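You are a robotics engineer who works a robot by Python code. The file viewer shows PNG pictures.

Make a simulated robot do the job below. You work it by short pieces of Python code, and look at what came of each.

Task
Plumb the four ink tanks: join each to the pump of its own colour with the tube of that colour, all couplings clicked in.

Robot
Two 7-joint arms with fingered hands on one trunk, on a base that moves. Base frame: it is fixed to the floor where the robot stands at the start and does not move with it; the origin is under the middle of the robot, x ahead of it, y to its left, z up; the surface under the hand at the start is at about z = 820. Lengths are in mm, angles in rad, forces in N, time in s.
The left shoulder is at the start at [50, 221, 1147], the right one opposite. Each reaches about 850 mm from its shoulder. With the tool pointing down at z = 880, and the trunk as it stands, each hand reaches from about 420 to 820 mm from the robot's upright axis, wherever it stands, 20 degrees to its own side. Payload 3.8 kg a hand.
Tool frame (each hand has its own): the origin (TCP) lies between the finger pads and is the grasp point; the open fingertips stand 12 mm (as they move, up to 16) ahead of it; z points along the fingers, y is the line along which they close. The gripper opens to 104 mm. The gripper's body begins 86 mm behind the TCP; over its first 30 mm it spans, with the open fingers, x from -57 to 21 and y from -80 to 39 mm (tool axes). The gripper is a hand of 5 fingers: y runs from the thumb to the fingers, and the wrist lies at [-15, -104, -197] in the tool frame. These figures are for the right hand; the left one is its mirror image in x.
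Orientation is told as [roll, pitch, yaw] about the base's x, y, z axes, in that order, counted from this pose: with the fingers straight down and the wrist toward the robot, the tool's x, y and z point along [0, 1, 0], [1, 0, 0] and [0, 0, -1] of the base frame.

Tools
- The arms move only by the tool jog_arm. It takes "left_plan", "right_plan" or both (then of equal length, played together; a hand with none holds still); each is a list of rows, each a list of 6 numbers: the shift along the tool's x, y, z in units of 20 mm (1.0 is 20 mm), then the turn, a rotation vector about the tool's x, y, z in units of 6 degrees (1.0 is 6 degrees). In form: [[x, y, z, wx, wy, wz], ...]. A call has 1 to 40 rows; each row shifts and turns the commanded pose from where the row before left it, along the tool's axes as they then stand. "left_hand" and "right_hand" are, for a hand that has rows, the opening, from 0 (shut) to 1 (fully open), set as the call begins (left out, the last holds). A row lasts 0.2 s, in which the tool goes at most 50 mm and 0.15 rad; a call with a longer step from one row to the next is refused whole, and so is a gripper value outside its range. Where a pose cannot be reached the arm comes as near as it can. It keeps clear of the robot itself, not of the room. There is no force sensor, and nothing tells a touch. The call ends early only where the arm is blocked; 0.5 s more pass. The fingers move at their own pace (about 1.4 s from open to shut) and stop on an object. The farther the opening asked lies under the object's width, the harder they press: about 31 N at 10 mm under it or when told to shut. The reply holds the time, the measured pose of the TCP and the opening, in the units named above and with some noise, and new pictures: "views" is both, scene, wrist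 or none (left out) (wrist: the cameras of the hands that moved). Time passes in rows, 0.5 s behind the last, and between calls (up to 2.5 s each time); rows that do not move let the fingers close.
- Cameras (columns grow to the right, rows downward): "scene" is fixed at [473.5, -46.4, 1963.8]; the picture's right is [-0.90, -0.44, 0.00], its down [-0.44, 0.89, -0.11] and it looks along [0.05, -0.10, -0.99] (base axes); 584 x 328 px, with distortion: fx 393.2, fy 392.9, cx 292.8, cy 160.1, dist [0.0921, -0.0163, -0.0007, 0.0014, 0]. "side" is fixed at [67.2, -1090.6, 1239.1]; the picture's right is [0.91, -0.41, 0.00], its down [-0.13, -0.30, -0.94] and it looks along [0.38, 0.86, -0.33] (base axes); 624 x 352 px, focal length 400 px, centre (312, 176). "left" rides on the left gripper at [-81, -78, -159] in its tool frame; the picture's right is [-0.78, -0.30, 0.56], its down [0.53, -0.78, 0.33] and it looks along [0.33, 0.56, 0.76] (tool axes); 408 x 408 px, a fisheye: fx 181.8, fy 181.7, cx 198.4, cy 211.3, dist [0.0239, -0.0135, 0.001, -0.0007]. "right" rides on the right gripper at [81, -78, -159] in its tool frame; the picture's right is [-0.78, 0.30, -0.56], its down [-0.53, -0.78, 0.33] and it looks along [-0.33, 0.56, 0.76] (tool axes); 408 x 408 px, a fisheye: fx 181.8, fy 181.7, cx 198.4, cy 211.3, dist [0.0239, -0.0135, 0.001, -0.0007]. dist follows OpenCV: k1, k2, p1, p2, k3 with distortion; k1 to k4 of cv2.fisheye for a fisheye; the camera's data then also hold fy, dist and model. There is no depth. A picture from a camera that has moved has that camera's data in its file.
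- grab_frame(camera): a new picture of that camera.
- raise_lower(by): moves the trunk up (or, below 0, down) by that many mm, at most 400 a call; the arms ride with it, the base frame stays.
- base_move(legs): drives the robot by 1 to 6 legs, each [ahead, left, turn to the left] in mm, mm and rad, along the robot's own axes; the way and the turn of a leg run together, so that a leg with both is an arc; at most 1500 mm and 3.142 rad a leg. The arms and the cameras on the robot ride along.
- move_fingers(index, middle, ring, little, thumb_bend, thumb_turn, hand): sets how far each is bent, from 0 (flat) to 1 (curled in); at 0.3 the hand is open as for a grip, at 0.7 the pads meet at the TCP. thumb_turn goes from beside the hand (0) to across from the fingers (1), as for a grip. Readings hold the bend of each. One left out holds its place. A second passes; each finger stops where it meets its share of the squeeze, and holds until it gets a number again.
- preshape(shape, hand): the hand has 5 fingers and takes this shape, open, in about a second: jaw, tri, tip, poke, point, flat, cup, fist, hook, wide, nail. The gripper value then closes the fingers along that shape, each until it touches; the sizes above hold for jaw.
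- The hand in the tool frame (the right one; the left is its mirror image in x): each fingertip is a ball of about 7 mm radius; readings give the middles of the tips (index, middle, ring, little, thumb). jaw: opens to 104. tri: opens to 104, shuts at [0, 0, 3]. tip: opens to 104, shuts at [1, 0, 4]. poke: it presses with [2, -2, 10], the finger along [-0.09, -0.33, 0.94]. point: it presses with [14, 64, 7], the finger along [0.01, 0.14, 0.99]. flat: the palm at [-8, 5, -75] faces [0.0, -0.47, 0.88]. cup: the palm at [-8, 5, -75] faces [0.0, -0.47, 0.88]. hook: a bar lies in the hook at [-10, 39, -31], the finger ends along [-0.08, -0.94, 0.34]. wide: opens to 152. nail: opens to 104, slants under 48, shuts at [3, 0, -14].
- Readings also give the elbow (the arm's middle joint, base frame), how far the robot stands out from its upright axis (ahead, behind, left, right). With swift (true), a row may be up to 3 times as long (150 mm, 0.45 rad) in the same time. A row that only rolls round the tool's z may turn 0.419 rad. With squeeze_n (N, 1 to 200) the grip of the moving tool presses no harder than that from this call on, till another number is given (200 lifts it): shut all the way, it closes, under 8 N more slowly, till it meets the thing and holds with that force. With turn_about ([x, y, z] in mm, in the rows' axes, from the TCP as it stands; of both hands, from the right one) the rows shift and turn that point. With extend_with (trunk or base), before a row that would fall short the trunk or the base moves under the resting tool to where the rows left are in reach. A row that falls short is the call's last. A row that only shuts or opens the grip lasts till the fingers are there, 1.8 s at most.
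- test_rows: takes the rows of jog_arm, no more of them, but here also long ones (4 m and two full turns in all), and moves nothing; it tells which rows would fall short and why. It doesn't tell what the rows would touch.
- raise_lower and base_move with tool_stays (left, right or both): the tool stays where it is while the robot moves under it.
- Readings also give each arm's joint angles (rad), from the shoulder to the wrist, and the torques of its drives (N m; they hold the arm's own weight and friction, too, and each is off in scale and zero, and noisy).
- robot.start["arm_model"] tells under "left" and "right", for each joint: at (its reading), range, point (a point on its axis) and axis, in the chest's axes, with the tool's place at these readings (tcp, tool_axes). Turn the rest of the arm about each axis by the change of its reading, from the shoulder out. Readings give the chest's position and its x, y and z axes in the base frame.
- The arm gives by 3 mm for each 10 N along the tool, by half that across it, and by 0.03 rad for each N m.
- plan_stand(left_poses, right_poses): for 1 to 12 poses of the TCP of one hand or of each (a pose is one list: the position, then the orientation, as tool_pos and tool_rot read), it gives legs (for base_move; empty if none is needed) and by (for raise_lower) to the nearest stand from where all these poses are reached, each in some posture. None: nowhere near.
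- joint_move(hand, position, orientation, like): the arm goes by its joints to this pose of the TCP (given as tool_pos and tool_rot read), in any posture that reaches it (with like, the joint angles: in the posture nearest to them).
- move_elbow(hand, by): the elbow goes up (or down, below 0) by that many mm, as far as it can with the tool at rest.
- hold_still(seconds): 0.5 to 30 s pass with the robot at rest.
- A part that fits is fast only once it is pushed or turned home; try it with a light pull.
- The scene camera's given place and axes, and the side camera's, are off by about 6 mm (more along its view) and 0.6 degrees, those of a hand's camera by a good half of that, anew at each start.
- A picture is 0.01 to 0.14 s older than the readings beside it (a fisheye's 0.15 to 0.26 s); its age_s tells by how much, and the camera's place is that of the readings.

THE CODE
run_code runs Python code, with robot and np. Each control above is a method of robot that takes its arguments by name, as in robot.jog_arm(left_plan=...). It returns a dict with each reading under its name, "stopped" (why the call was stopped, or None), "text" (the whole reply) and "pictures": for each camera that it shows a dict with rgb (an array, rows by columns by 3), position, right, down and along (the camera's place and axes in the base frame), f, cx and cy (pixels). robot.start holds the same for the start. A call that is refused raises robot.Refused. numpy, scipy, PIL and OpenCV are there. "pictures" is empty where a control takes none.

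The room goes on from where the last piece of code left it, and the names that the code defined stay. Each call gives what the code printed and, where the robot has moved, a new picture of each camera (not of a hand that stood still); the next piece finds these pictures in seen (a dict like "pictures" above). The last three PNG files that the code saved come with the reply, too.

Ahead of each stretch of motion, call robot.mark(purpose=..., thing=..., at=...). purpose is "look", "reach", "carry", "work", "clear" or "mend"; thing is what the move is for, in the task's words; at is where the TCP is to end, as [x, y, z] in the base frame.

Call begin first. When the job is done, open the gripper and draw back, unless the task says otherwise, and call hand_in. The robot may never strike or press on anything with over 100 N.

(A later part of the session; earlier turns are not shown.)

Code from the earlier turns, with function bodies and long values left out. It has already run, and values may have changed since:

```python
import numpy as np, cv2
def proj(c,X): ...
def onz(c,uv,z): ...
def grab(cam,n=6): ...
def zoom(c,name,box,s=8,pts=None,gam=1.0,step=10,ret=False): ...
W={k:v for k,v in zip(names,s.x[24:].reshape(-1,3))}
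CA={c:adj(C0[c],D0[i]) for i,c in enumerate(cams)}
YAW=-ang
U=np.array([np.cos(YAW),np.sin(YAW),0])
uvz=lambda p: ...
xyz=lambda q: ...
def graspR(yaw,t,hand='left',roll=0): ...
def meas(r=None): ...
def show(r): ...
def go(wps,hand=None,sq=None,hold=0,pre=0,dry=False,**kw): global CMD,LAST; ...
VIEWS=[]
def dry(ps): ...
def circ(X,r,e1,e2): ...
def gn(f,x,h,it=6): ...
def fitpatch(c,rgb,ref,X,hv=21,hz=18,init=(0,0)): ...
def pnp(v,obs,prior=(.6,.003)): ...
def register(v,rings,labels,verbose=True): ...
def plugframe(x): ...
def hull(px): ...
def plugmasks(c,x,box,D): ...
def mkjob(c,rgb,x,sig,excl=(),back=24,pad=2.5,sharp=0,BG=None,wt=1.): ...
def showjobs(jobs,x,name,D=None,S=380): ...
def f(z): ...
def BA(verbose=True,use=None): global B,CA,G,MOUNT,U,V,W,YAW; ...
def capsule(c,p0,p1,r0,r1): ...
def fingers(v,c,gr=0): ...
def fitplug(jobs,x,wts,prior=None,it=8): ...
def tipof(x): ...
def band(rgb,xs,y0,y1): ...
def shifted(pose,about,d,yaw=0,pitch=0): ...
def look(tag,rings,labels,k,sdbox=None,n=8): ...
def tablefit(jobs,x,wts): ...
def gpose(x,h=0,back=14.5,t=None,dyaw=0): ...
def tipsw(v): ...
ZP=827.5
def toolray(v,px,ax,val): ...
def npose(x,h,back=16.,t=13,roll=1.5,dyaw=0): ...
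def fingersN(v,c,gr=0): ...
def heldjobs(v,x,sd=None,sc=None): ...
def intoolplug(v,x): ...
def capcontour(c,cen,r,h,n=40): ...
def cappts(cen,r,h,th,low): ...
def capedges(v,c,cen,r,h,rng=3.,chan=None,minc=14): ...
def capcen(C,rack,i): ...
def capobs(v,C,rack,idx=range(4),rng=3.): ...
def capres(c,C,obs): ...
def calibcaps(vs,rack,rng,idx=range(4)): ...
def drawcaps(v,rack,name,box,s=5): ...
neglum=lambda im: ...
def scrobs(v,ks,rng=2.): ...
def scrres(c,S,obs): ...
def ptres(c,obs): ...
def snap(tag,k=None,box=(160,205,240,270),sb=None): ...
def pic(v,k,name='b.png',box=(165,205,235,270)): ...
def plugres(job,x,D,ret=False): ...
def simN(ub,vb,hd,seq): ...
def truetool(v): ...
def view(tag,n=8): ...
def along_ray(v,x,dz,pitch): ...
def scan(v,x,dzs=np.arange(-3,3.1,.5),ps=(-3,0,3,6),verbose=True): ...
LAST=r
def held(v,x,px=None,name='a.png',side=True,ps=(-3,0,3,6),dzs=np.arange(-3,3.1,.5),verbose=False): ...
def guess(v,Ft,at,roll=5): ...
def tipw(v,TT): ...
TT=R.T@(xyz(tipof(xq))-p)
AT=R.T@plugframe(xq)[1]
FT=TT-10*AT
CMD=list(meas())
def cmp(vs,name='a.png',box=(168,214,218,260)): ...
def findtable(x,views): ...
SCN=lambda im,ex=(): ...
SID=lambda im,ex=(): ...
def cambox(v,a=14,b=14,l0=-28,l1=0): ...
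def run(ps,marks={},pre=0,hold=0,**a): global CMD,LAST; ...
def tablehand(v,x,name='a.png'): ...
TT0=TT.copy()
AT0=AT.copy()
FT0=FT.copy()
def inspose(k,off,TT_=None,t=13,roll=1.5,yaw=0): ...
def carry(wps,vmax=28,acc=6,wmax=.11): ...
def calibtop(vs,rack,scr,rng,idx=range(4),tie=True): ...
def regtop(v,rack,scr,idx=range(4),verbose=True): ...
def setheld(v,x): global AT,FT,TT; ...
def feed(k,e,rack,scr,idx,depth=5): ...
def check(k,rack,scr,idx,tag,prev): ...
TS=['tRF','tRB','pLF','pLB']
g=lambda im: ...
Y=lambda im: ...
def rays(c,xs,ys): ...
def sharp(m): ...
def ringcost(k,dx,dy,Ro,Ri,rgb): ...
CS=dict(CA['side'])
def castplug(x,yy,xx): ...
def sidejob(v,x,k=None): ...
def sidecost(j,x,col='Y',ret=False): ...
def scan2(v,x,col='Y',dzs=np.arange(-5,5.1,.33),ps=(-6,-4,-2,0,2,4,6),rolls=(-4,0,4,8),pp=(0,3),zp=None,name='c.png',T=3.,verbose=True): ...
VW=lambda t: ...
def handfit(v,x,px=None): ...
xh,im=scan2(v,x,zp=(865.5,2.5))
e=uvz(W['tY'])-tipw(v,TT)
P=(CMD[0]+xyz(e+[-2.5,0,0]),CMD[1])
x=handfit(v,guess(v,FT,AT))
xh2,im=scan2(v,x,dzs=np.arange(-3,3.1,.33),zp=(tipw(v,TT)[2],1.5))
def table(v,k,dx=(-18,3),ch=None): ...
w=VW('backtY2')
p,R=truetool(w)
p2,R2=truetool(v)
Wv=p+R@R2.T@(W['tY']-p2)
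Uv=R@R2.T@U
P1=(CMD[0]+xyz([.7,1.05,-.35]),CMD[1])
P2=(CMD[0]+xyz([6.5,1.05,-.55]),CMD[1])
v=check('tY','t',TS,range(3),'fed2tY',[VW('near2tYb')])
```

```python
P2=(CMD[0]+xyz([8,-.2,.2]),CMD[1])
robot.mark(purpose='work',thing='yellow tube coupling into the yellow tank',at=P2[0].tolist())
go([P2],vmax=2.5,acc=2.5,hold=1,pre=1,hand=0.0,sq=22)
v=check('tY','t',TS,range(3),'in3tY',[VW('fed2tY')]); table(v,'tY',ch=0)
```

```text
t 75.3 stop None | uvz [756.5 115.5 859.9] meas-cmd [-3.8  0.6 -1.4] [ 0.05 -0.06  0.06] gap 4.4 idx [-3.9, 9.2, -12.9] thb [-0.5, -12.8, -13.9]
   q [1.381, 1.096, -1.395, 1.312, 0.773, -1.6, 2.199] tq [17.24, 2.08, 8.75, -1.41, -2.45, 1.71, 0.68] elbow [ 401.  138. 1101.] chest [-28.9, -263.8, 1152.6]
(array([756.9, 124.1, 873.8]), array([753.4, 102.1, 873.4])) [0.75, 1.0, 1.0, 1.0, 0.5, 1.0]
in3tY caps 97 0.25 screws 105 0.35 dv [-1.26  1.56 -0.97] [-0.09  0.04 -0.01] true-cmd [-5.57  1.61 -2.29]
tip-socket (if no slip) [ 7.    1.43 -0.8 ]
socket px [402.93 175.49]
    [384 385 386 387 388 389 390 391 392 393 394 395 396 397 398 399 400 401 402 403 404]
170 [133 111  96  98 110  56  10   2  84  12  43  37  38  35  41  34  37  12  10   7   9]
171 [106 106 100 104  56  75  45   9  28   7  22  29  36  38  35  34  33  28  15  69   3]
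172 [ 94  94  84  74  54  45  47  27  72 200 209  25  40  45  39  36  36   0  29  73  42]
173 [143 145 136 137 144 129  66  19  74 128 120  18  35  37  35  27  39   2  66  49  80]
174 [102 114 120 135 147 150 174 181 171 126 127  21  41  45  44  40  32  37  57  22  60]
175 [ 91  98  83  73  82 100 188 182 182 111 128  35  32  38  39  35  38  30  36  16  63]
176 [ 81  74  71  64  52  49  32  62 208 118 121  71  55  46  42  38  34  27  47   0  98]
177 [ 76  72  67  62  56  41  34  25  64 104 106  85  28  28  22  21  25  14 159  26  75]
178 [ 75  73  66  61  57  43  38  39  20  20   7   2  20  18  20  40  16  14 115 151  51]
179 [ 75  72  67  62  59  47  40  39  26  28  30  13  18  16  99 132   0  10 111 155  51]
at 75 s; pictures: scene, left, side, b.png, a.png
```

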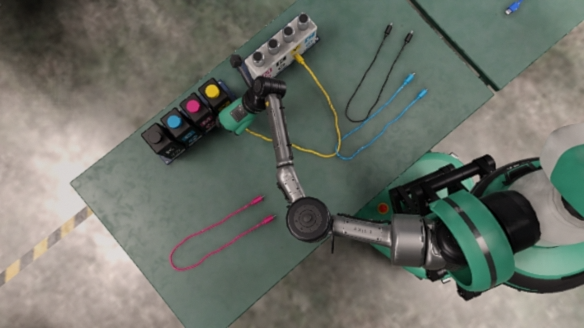

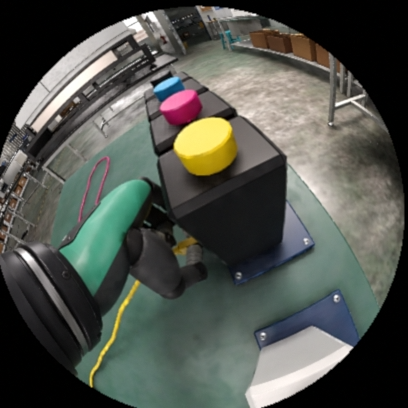

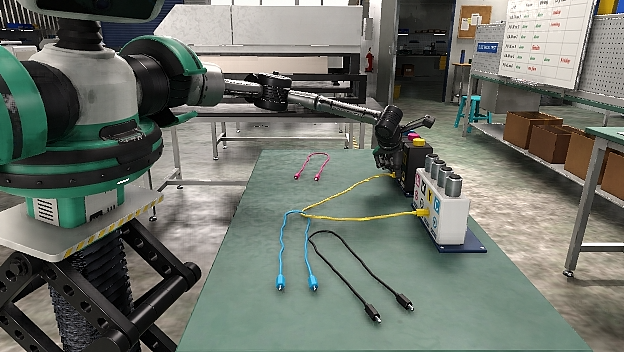

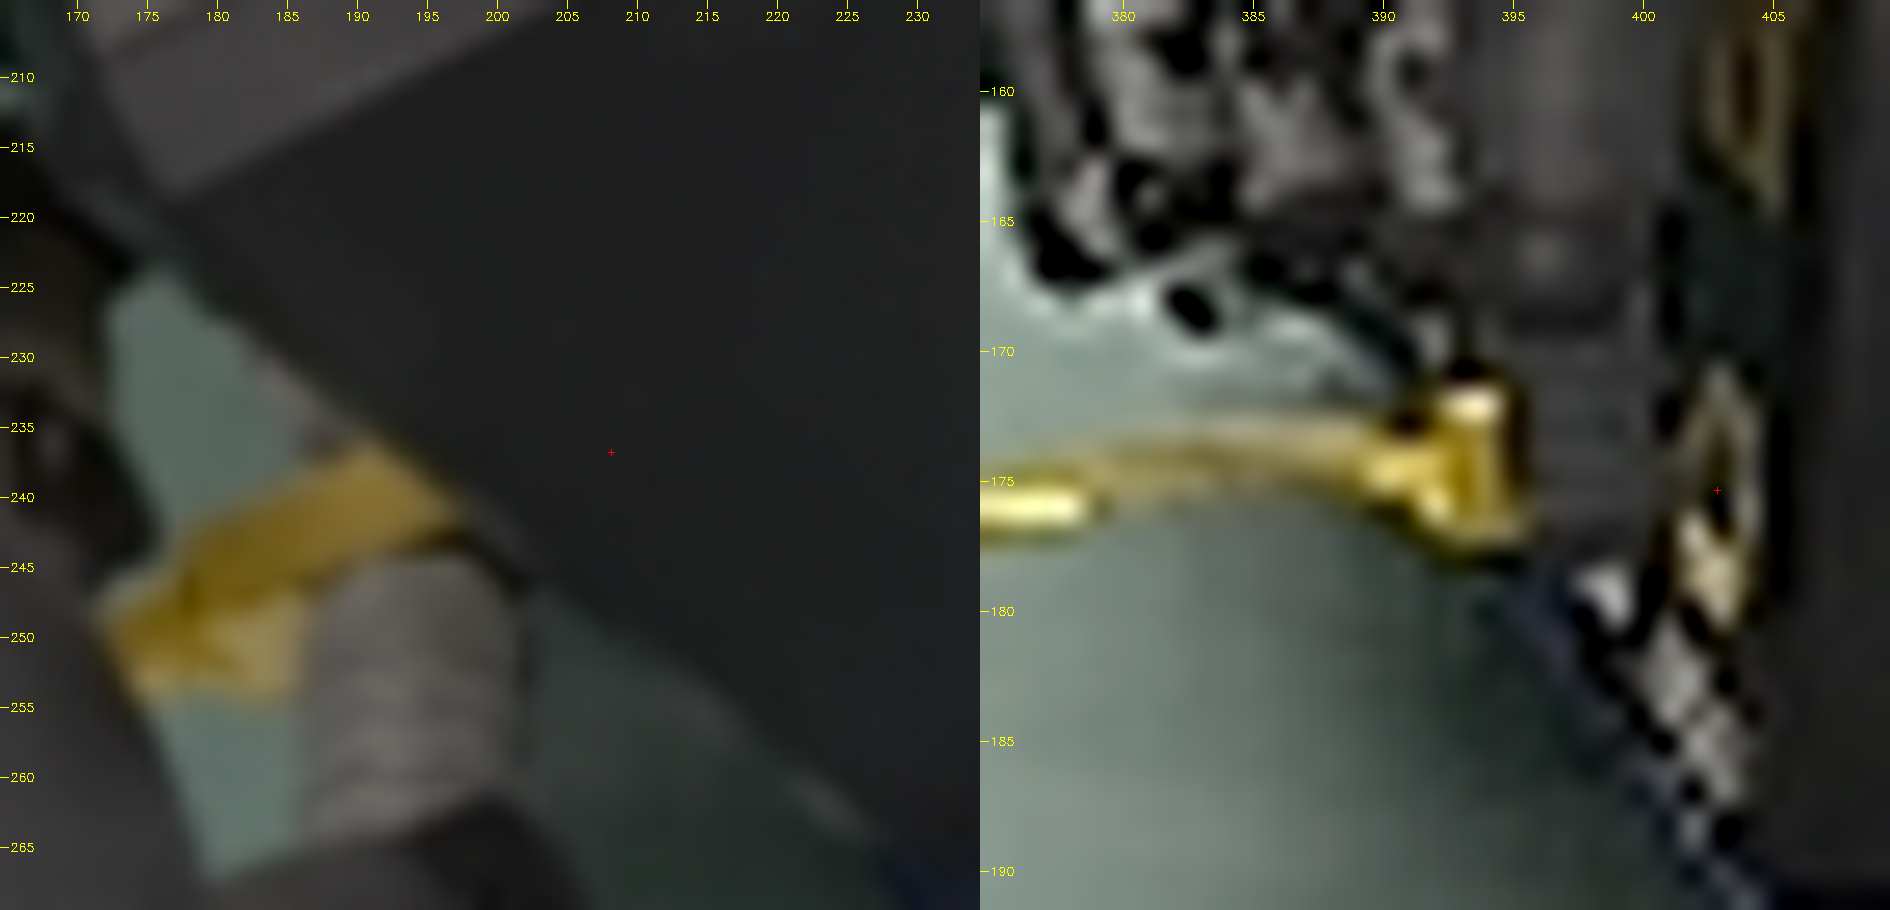

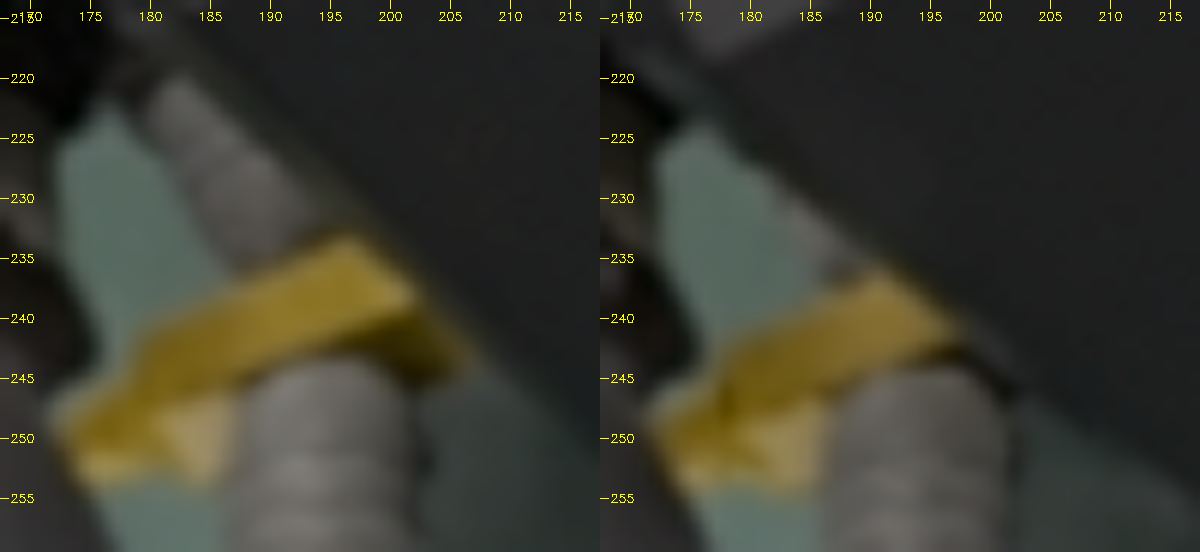

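```python
P1=(CMD[0]+xyz([1.5,-.4,-2.0]),CMD[1]); P2=(CMD[0]+xyz([7.5,-.6,-2.4]),CMD[1])
robot.mark(purpose='work',thing='yellow tube coupling into the yellow tank',at=P2[0].tolist())
go([P1,P2],vmax=2.5,acc=2.5,hold=1,hand=0.0,sq=25)
v=check('tY','t',TS,range(3),'in4tY',[VW('in3tY')]); table(v,'tY',ch=0)
```

```text
t 76.8 stop None | uvz [762.3 116.1 858.9] meas-cmd [-5.4  1.8 -0. ] [ 0.16 -0.06  0.23] gap 4.1 idx [-4.4, 8.6, -12.5] thb [-0.5, -12.8, -13.9]
   q [1.379, 1.072, -1.391, 1.269, 0.766, -1.587, 2.19] tq [17.47, 2.1, 9.16, -1.02, -2.58, 2.82, 0.66] elbow [ 406.  134. 1098.] chest [-31.0, -263.9, 1152.4]
(array([763.4, 124. , 872.2]), array([759.3, 102.6, 872.1])) [0.75, 1.0, 1.0, 1.0, 0.5, 1.0]
in4tY caps 96 0.2 screws 110 0.3 dv [-1.06  1.83 -1.38] [-0.09 -0.01  0.01] true-cmd [-6.85  3.01 -1.65]
tip-socket (if no slip) [13.2   2.31 -2.5 ]
socket px [402.93 175.49]
    [384 385 386 387 388 389 390 391 392 393 394 395 396 397 398 399 400 401 402 403 404]
170 [131  70  88  93  87  56  13  25  92  94 113   9  41  27  18  19  33  39  49   0  10]
171 [ 95  96  85  77  72  73  41  11  28  85 106   0  30  47  47  50  46  41  44  62   4]
172 [ 77  76  66  72  67  61  56  16   3  56 134  62  17  43  39  42  41  48  35  67  23]
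173 [ 81  80  69  77  70  63  59  32  20   5  71  53  47  38  43  47  43  42  39  53  13]
174 [117  82  70  71  74  62  92 134  74  32  94 138 135  33  44  46  47  45  38  29  31]
175 [111 116 129 131 130 135 136 142 161 172  83 133 131  27  41  43  41  38  33  53  32]
176 [120 115 113 104  96  93  89 117 130 150 112 127 124  54  42  47  38  39  53  33  91]
177 [ 90  83  76  69  59  49  43  26  24  36 135 142 139  87  43  27  32  25  30  22  52]
178 [ 77  73  67  56  52  47  39  41  27  24  61  93  94  62  23  22  22  17  10  11  71]
179 [ 76  70  66  58  51  43  36  35  33  30  23  14  24  17  22  59   9  24 134 182  52]
at 77 s; pictures: scene, left, side, b.png, a.png
```

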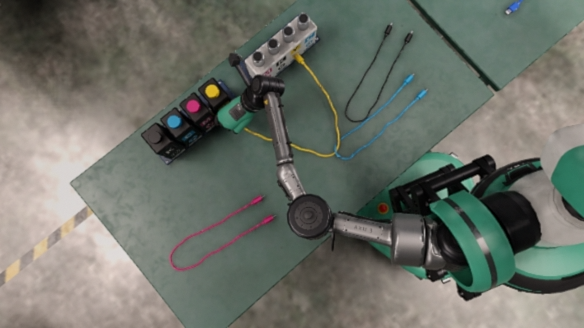

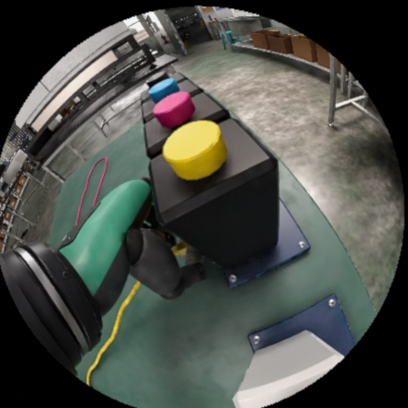

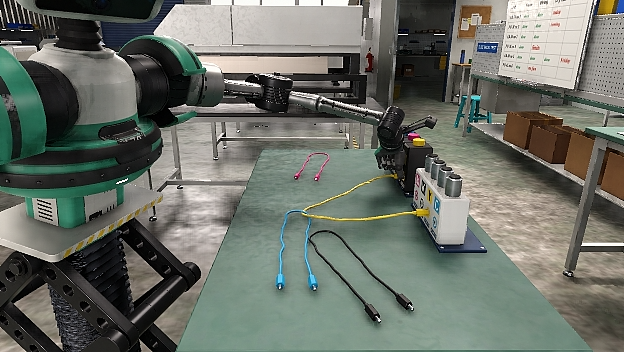

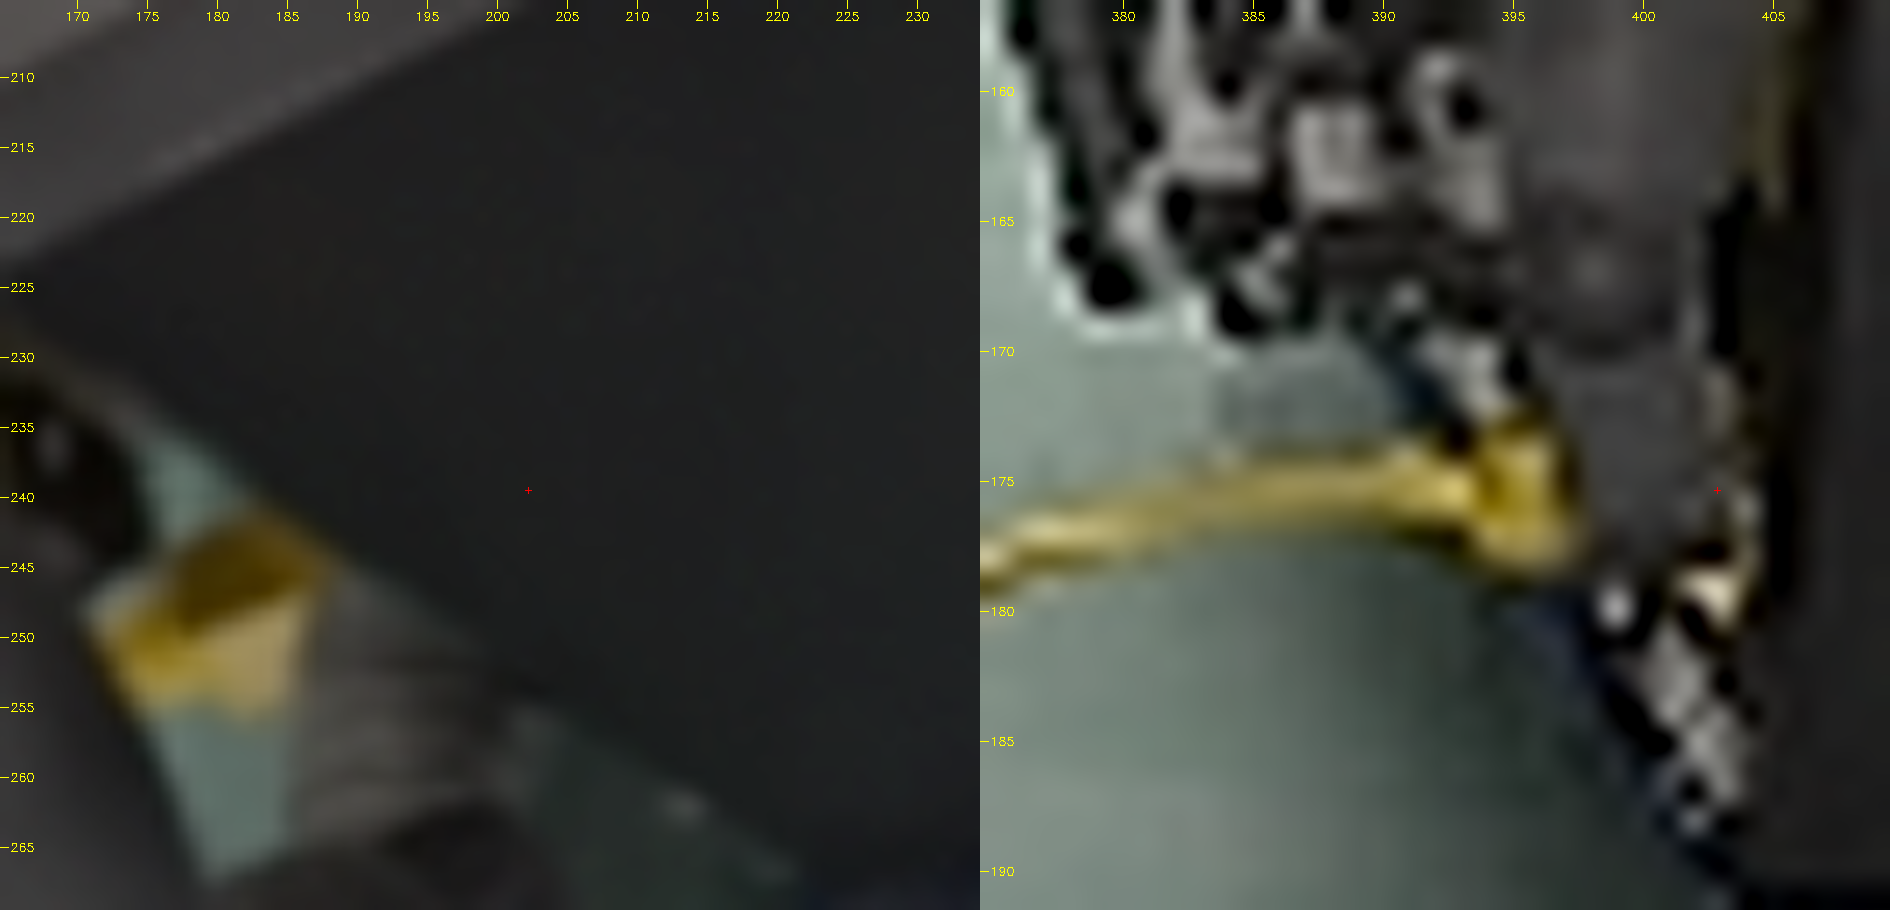

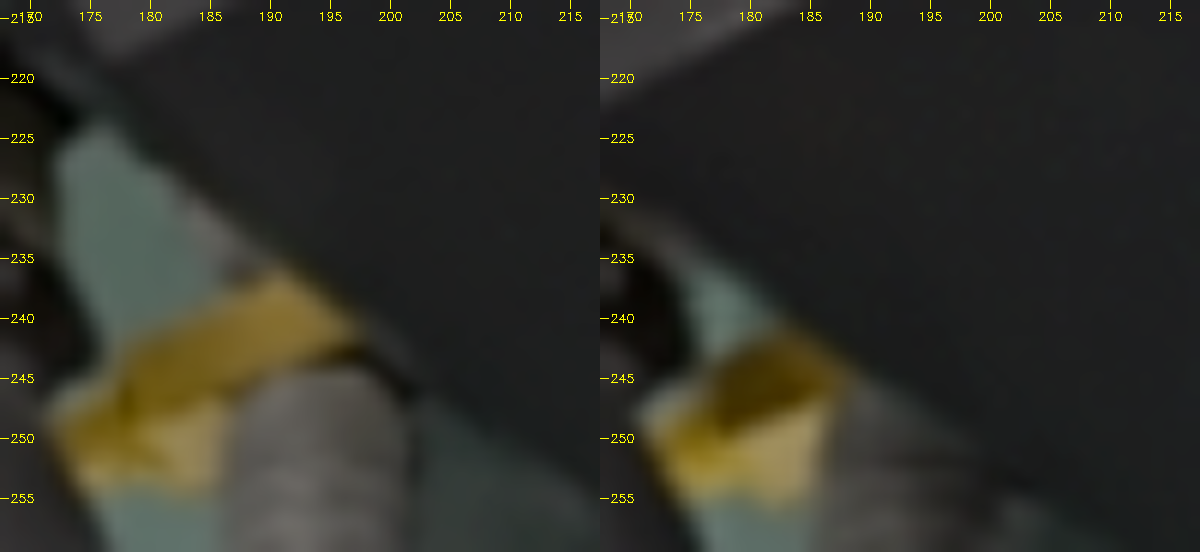

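```python
v=VIEWS[-1]
print('rear top edge',[uvz(onz(v['cam'],p,868.5+7.2)).round(1) for p in [(176,244.5),(178.3,249.7)]], 'flush would be u',770.7-25.3)
P=(CMD[0]+xyz([-12.5,1.0,.6]),CMD[1])
robot.mark(purpose='work',thing='light pull on the yellow coupling at the tank',at=P[0].tolist())
go([P],vmax=5,acc=4,hold=1)
v=check('tY','t',TS,range(3),'pulltY',[VW('in4tY')]); table(v,'tY',ch=0)
```

```text
rear top edge [array([745.5, 116.1, 875.7]), array([746.5, 109.8, 875.7])] flush would be u 745.4000000000001
t 78.1 stop None | uvz [759.4 114.1 857.5] meas-cmd [ 4.2 -1.3 -2. ] [-0.13 -0.35 -0.06] gap 3.4 idx [-4.2, 7.1, -12.8] thb [-3.4, -13.7, -13.8]
   q [1.37, 1.1, -1.384, 1.314, 0.766, -1.592, 2.203] tq [10.7, 3.38, 4.7, -0.33, 0.32, -1.49, -0.09] elbow [ 401.  140. 1096.] chest [-26.4, -264.5, 1152.9]
(array([760.9, 121.6, 871.6]), array([759.8, 100.8, 871.9])) [0.75, 1.0, 1.0, 1.0, 0.5, 1.0]
pulltY caps 95 0.23 screws 108 0.26 dv [-0.85  2.12 -1.01] [-0.04 -0.02  0.  ] true-cmd [ 3.66  1.45 -2.54]
tip-socket (if no slip) [11.16  1.65 -2.69]
socket px [402.93 175.49]
    [384 385 386 387 388 389 390 391 392 393 394 395 396 397 398 399 400 401 402 403 404]
170 [ 60  68  92  99  91  60   0  24  81  86  45  24  30  23  25  26  39  49  59   0  10]
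171 [114 103  84  74  69  81  44   4  42  84  60  39  31  49  52  51  48  45  59  61   2]
172 [ 85  92  73  62  57  51  56  12   8  61  93  40  25  41  43  54  51  48  42  64  35]
173 [ 90  95  77  64  61  55  55  32  14  10 111 135  99  39  50  52  50  47  48  50  47]
174 [ 85  77  69  80  67  60  54  39  82 109 121 126 109  34  46  57  53  50  46  33  51]
175 [136 170 141  83  94  90  86 129 140 148 114 124 126  35  52  52  52  49  45  27  42]
176 [142 130 125 128 125 126 124 135 145 144 106 115 116  19  55  58  57  54  55  48 119]
177 [102  91  80  65  59  48  42  47  58  73 136 128 131  80  49  34  36  34  36  31  72]
178 [ 81  79  65  57  51  46  39  36  18  15  84 110 131  63  32  28  25  25  22  37  11]
179 [ 86  72  64  59  52  42  35  33  27  22  15   7  30  12  43  93  70  63 120 175  53]
at 78 s; pictures: scene, right, side, b.png, a.png
```

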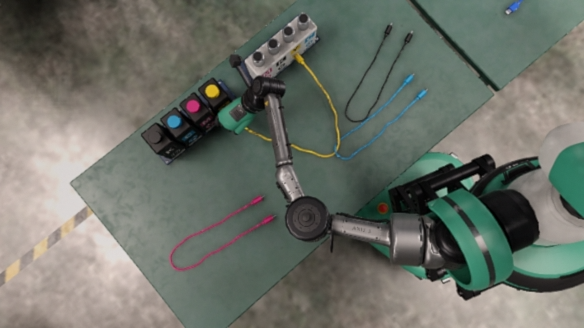

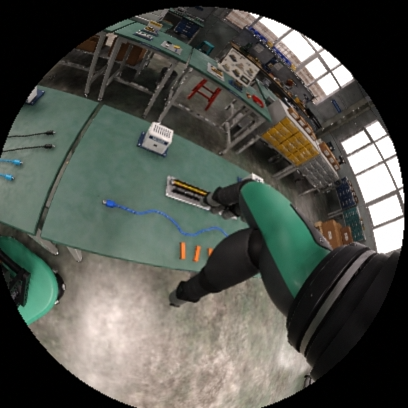

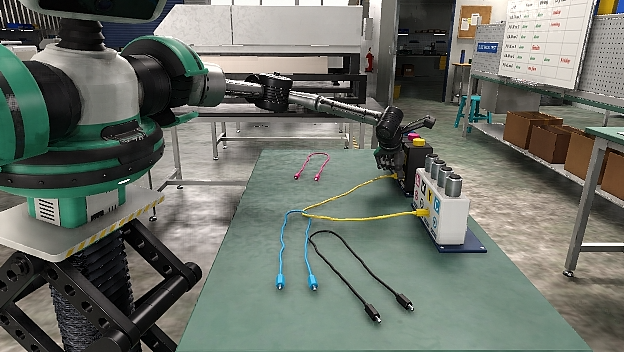

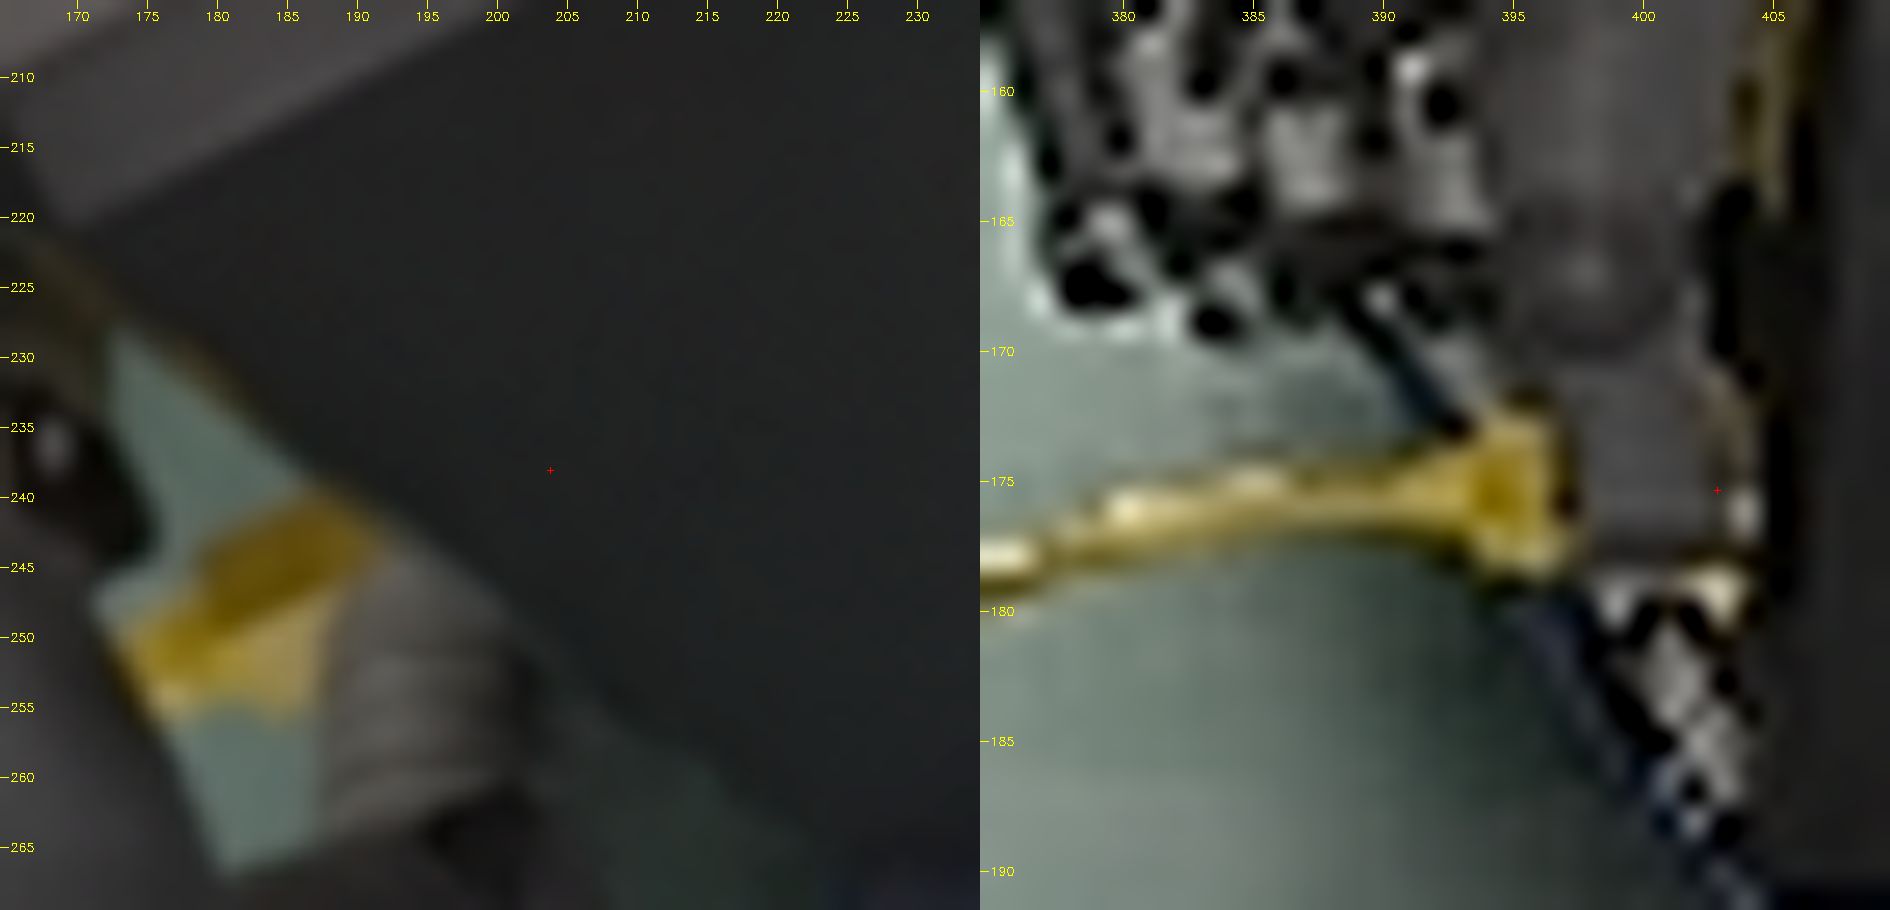

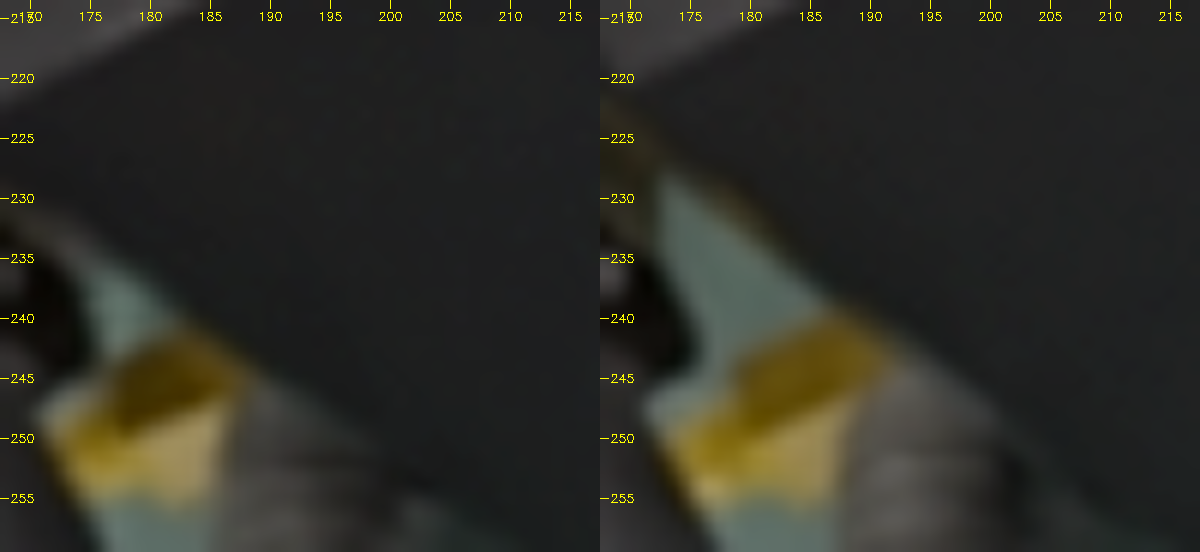

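```python
sc=grab('scene',8); sd=grab('side',4)
zoom(sc,'a.png',(225,180,295,240),14,step=5)
zoom(sd,'b.png',(280,145,345,190),16,step=5)
print(TT0,FT0,AT0)
```

```text
[-28.869  -1.392  -4.187] [-19.113  -1.909  -6.318] [-0.976  0.052  0.213]
at 78 s; pictures: a.png, b.png
```

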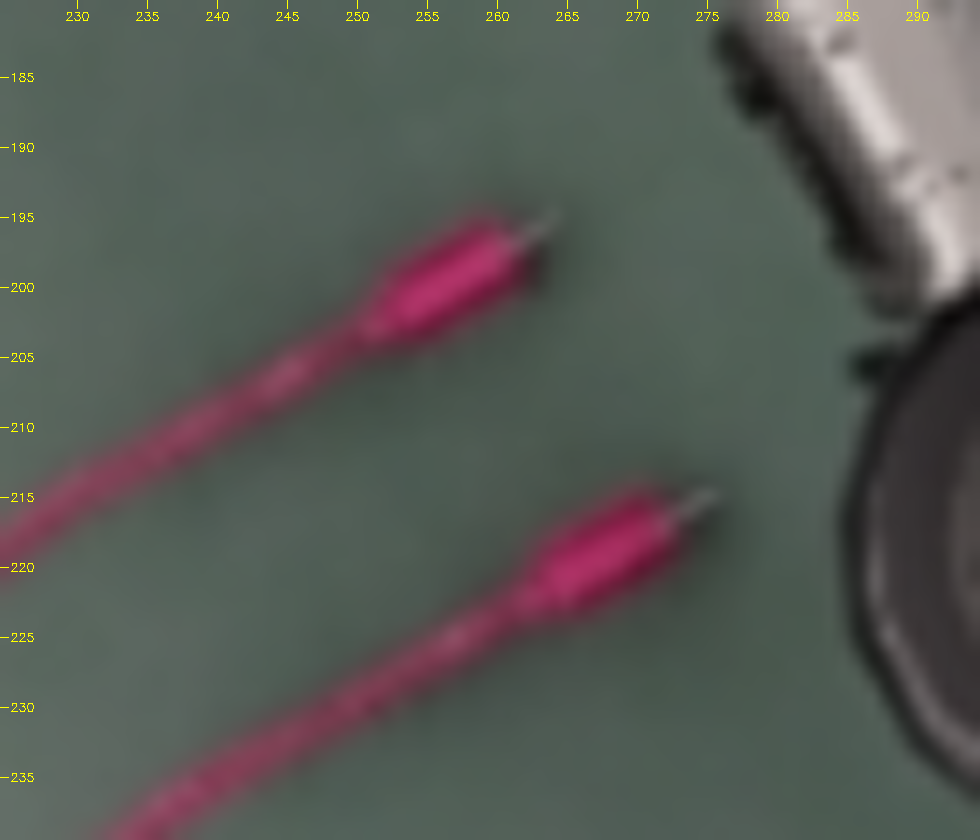

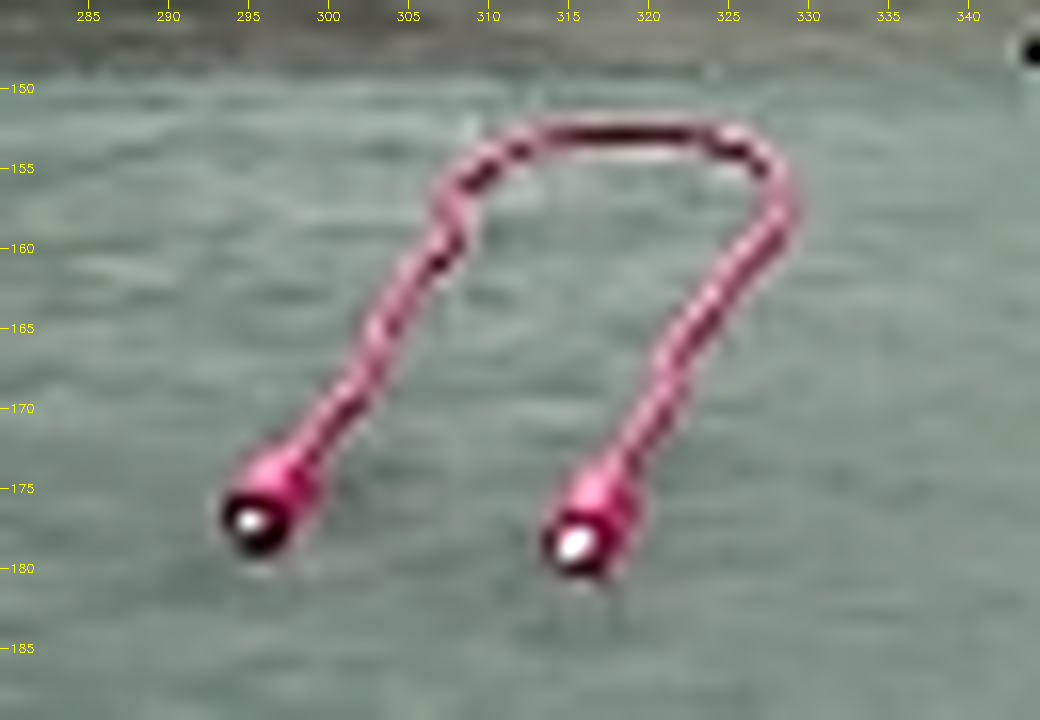

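```python
def loc(px,yaw,im=None):
    x=np.r_[uvz(onz(CA['scene'],px,ZP)),yaw,0,0]; x,jobs=findtable(x,[SCN(im or sc)]); return x,jobs
xM1,j1=loc((260.6,197.3),-100); xM2,j2=loc((272,216.7),-100); print(xM1.round(1),xM2.round(1))
showjobs(j1,xM1,'a.png',S=300)
for x in (xM1,xM2): print(proj(CS,xyz(tipof(x))).round(1),proj(CS,xyz(x[:3])).round(1))
# tube line from the picture
for p in [(250,203.5),(240,209.5),(227,217.5),(262,222.5),(250,229.7),(236,237.5)]: print(uvz(onz(CA['scene'],p,823)).round(1))
p0,R0=meas(); p0=CMD[0]+xyz([3.7,0,0]); R0=CMD[1]
H=npose(xM1,45,back=16.5); 
wps=[(p0+xyz([-4,0,10]),R0),(p0+xyz([-16,2,26]),R0),(xyz([680,135,905]),graspR(YAW+np.radians(-25),13,roll=1.5)),H,npose(xM1,16,back=16.5)]
ps=go(wps,dry=True,vmax=40,acc=12); print(len(ps),dry(ps[1:]))
```

```text
[ 522.   198.4  827.5 -102.3    0.    -0. ] [ 459.2  209.5  827.5 -102.     0.    -0. ]
[314.9 179.7] [315.6 178.7]
[294.6 178.4] [295.4 177.4]
[529.7 233.5 823. ]
[535.1 266.2 823. ]
[541.7 308.7 823. ]
[466.  241.8 823. ]
[472.6 280.7 823. ]
[481.6 324.6 823. ]
19 rows: every row is in reach
20 ok
at 78 s; pictures: scene, side, a.png
```

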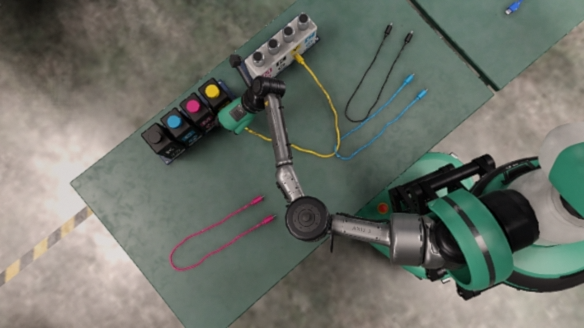

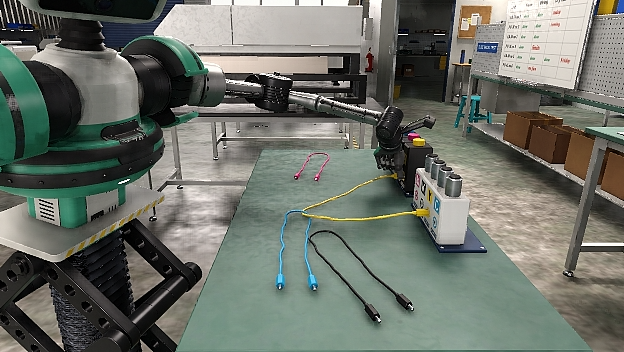

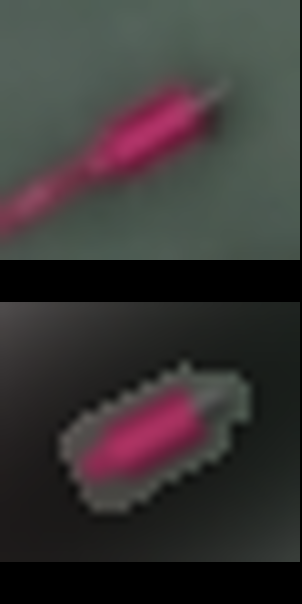

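```python
p0,R0=CMD[0].copy(),CMD[1].copy()
robot.mark(purpose='clear',thing='yellow coupling at the yellow tank',at=(p0+xyz([-12,2,26])).tolist())
go([(p0+xyz([-2,0,10]),R0),(p0+xyz([-12,2,26]),R0)],hand=0.27,sq=200,pre=2,vmax=16,acc=8)
G=npose(xM1,1.7,back=16.5)
robot.mark(purpose='reach',thing='magenta tube coupling',at=G[0].tolist())
go([(xyz([680,135,900]),graspR(YAW+np.radians(-25),13,roll=1.5)),npose(xM1,42,back=16.5),npose(xM1,16,back=16.5),G],vmax=40,acc=11,vend=(5,6))
v=snap('downM1'); xg=tablehand(v,xM1); zoom(v,'b.png',(150,195,250,285),8)
```

```text
t 80.7 stop None | uvz [743.1 116.3 883.8] meas-cmd [-0.1 -1.1 -1.7] [ -6.31 -12.66  65.68] gap 28.4 idx [-1.3, 21.1, -13.5] thb [-2.6, -22.3, -14.5]
   q [1.389, 1.164, -1.36, 1.422, 0.778, -1.66, 2.201] tq [11.01, 2.6, 5.98, -1.37, -0.7, -0.23, 0.17] elbow [ 390.  153. 1108.] chest [-28.7, -264.7, 1152.4]
t 85.1 stop None | uvz [525.3 213.9 815. ] meas-cmd [-1.1  0.7  0.3] [-10.83   8.47  65.77] gap 28.3 idx [-1.3, 21.1, -13.5] thb [-2.6, -22.3, -14.5]
   q [1.663, 2.112, -1.976, 1.712, 2.201, -0.618, -0.689] tq [-1.32, -0.24, 5.41, -1.4, 0.29, 0.32, 0.17] elbow [ 142.  238. 1144.] chest [-29.1, -264.6, 1152.9]
(array([548.9, 235.8, 826. ]), array([508.7, 219.7, 829.6])) [0.7, 0.93, 0.95, 0.96, 0.5, 1.0]
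plug [530.2 202.3 827.5 -85.7   0.    0. ] in tool [array([-24.82,  -8.22,  -5.84]), array([-0.91, -0.28,  0.31])]
at 85 s; pictures: scene, left, side, a.png, b.png
```

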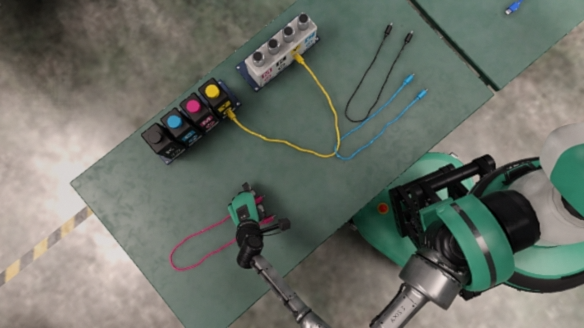

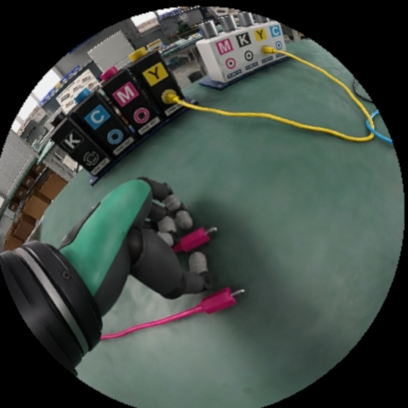

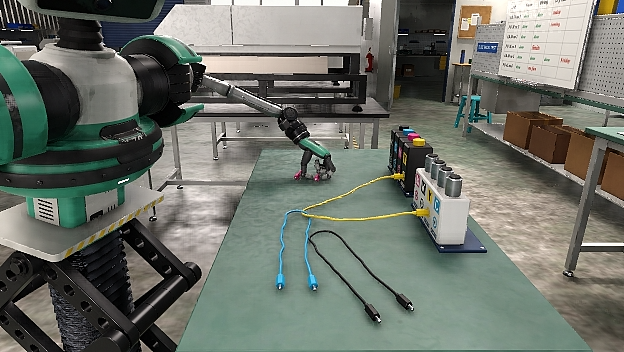

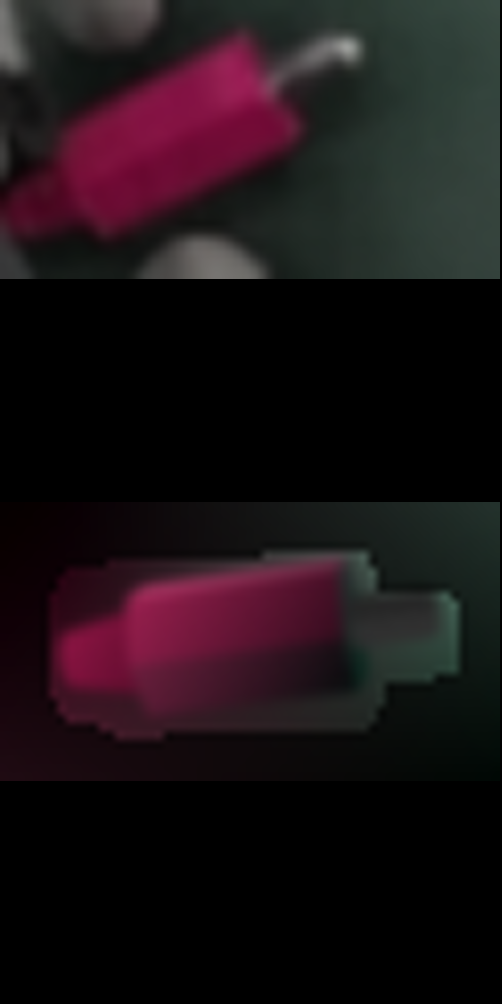

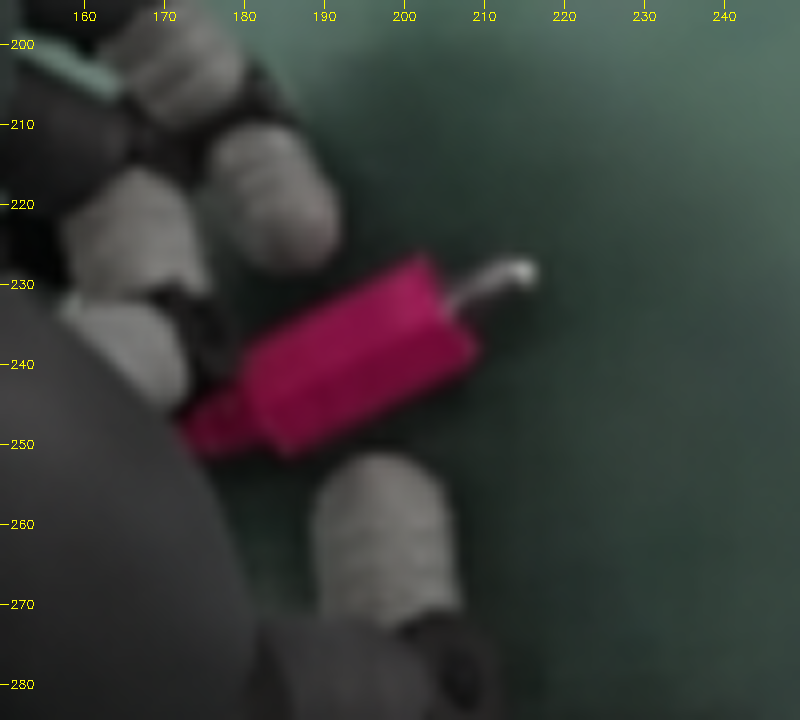

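```python
R0=np.array([[0,1,0],[1,0,0],[0,0,-1.]]).T
import types,dis
used={}
for n,f in list(globals().items()):
    if isinstance(f,types.FunctionType) and f.__globals__ is globals():
        def walk(co):
            for i in dis.get_instructions(co):
                if i.opname=='LOAD_GLOBAL': used.setdefault(i.argval,set()).add(n)
            for k in co.co_consts:
                if isinstance(k,types.CodeType): walk(k)
        walk(f.__code__)
print({k:sorted(s)[:3] for k,s in used.items() if k in globals() and not callable(globals()[k]) and not isinstance(globals()[k],types.ModuleType)})
VIEWS.pop(); show(LAST)
v=snap('downM1'); xg=tablehand(v,xM1); cmp([VW('downY1'),v],'b.png',box=(155,205,225,275))
```

```text
{'robot': ['dry', 'go', 'grab'], 'CA': ['BA', 'SCN', 'SID'], 'cams': ['res'], 'C0': ['BA', 'heldjobs', 'res'], 'names': ['res'], 'O': ['BA', 'res'], 'B': ['BA', 'register', 'regtop'], 'R0': ['R2rpy', 'rpy2R'], 'AM': ['fk', 'mk'], 'EZ': ['BA', 'ballpts', 'capedges'], 'W': ['BA', 'calibtop', 'check'], 'YAW': ['BA', 'evalstand', 'evalstand2'], 'pL': ['sim'], 'RL': ['sim'], 'U': ['BA', 'capcontour', 'cappts'], 'MK': ['fkJ', 'ik'], 'CHR': ['evalstand', 'evalstand2'], 'CHP': ['evalstand', 'evalstand2'], 'LAST': ['chest', 'meas', 'snap'], 'CMD': ['carry', 'dry', 'feed'], 'CT': ['view'], 'CR': ['view'], 'VIEWS': ['BA', 'VW', 'feed'], 'TILT': ['gpose', 'grasp_pose'], 'PINCH': ['gpose', 'grasp_pose'], 'FIX': ['BA'], 'MOUNT': ['BA', 'calibcaps', 'calibtop'], 'V': ['BA', 'capcontour', 'cappts'], 'TIPOBS': ['BA'], 'SS': ['down', 'mkjob', 'polymask'], 'TH': ['circ'], 'RING': ['fitring'], 'REF': ['register'], 'DIM': ['castplug', 'fitplug', 'held'], 'CRm': ['truetool'], 'CTm': ['truetool'], 'ROLL': ['gpose'], 'NP': ['npose'], 'CHAN': ['capobs'], 'CAP': ['calibcaps', 'calibtop',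 'drawcaps'], 'SCR': ['calibtop', 'regtop', 'scrobs'], 'OFF': ['calibtop', 'regtop'], 'bp': ['simN'], 'TT0': ['inspose'], 'TT': ['check', 'setheld'], 'AT': ['setheld'], 'KS': ['sharp'], 'cS': ['ringcost'], 'oS': ['castplug', 'ringcost'], 'CS': ['castplug', 'scan2', 'sidejob'], 'PLV': ['sidecost'], 'ZP': ['loc'], 'sc': ['loc']}
t 85.1 stop None | uvz [525.3 213.9 815. ] meas-cmd [-1.1  0.7  0.3] [ 0.07 -0.18  0.08] gap 28.3 idx [-1.3, 21.1, -13.5] thb [-2.6, -22.3, -14.5]
   q [1.663, 2.112, -1.976, 1.712, 2.201, -0.618, -0.689] tq [-1.32, -0.24, 5.41, -1.4, 0.29, 0.32, 0.17] elbow [ 142.  238. 1144.] chest [-29.1, -264.6, 1152.9]
(array([545.8, 210.4, 828.8]), array([503.2, 218.6, 828.8])) [0.7, 0.93, 0.95, 0.96, 0.5, 1.0]
plug [ 520.5  197.3  827.5 -102.2    0.    -0. ] in tool [array([-18.91,  -0.89,  -8.77]), array([-0.97,  0.  ,  0.22])]
at 85 s; pictures: a.png, b.png
```

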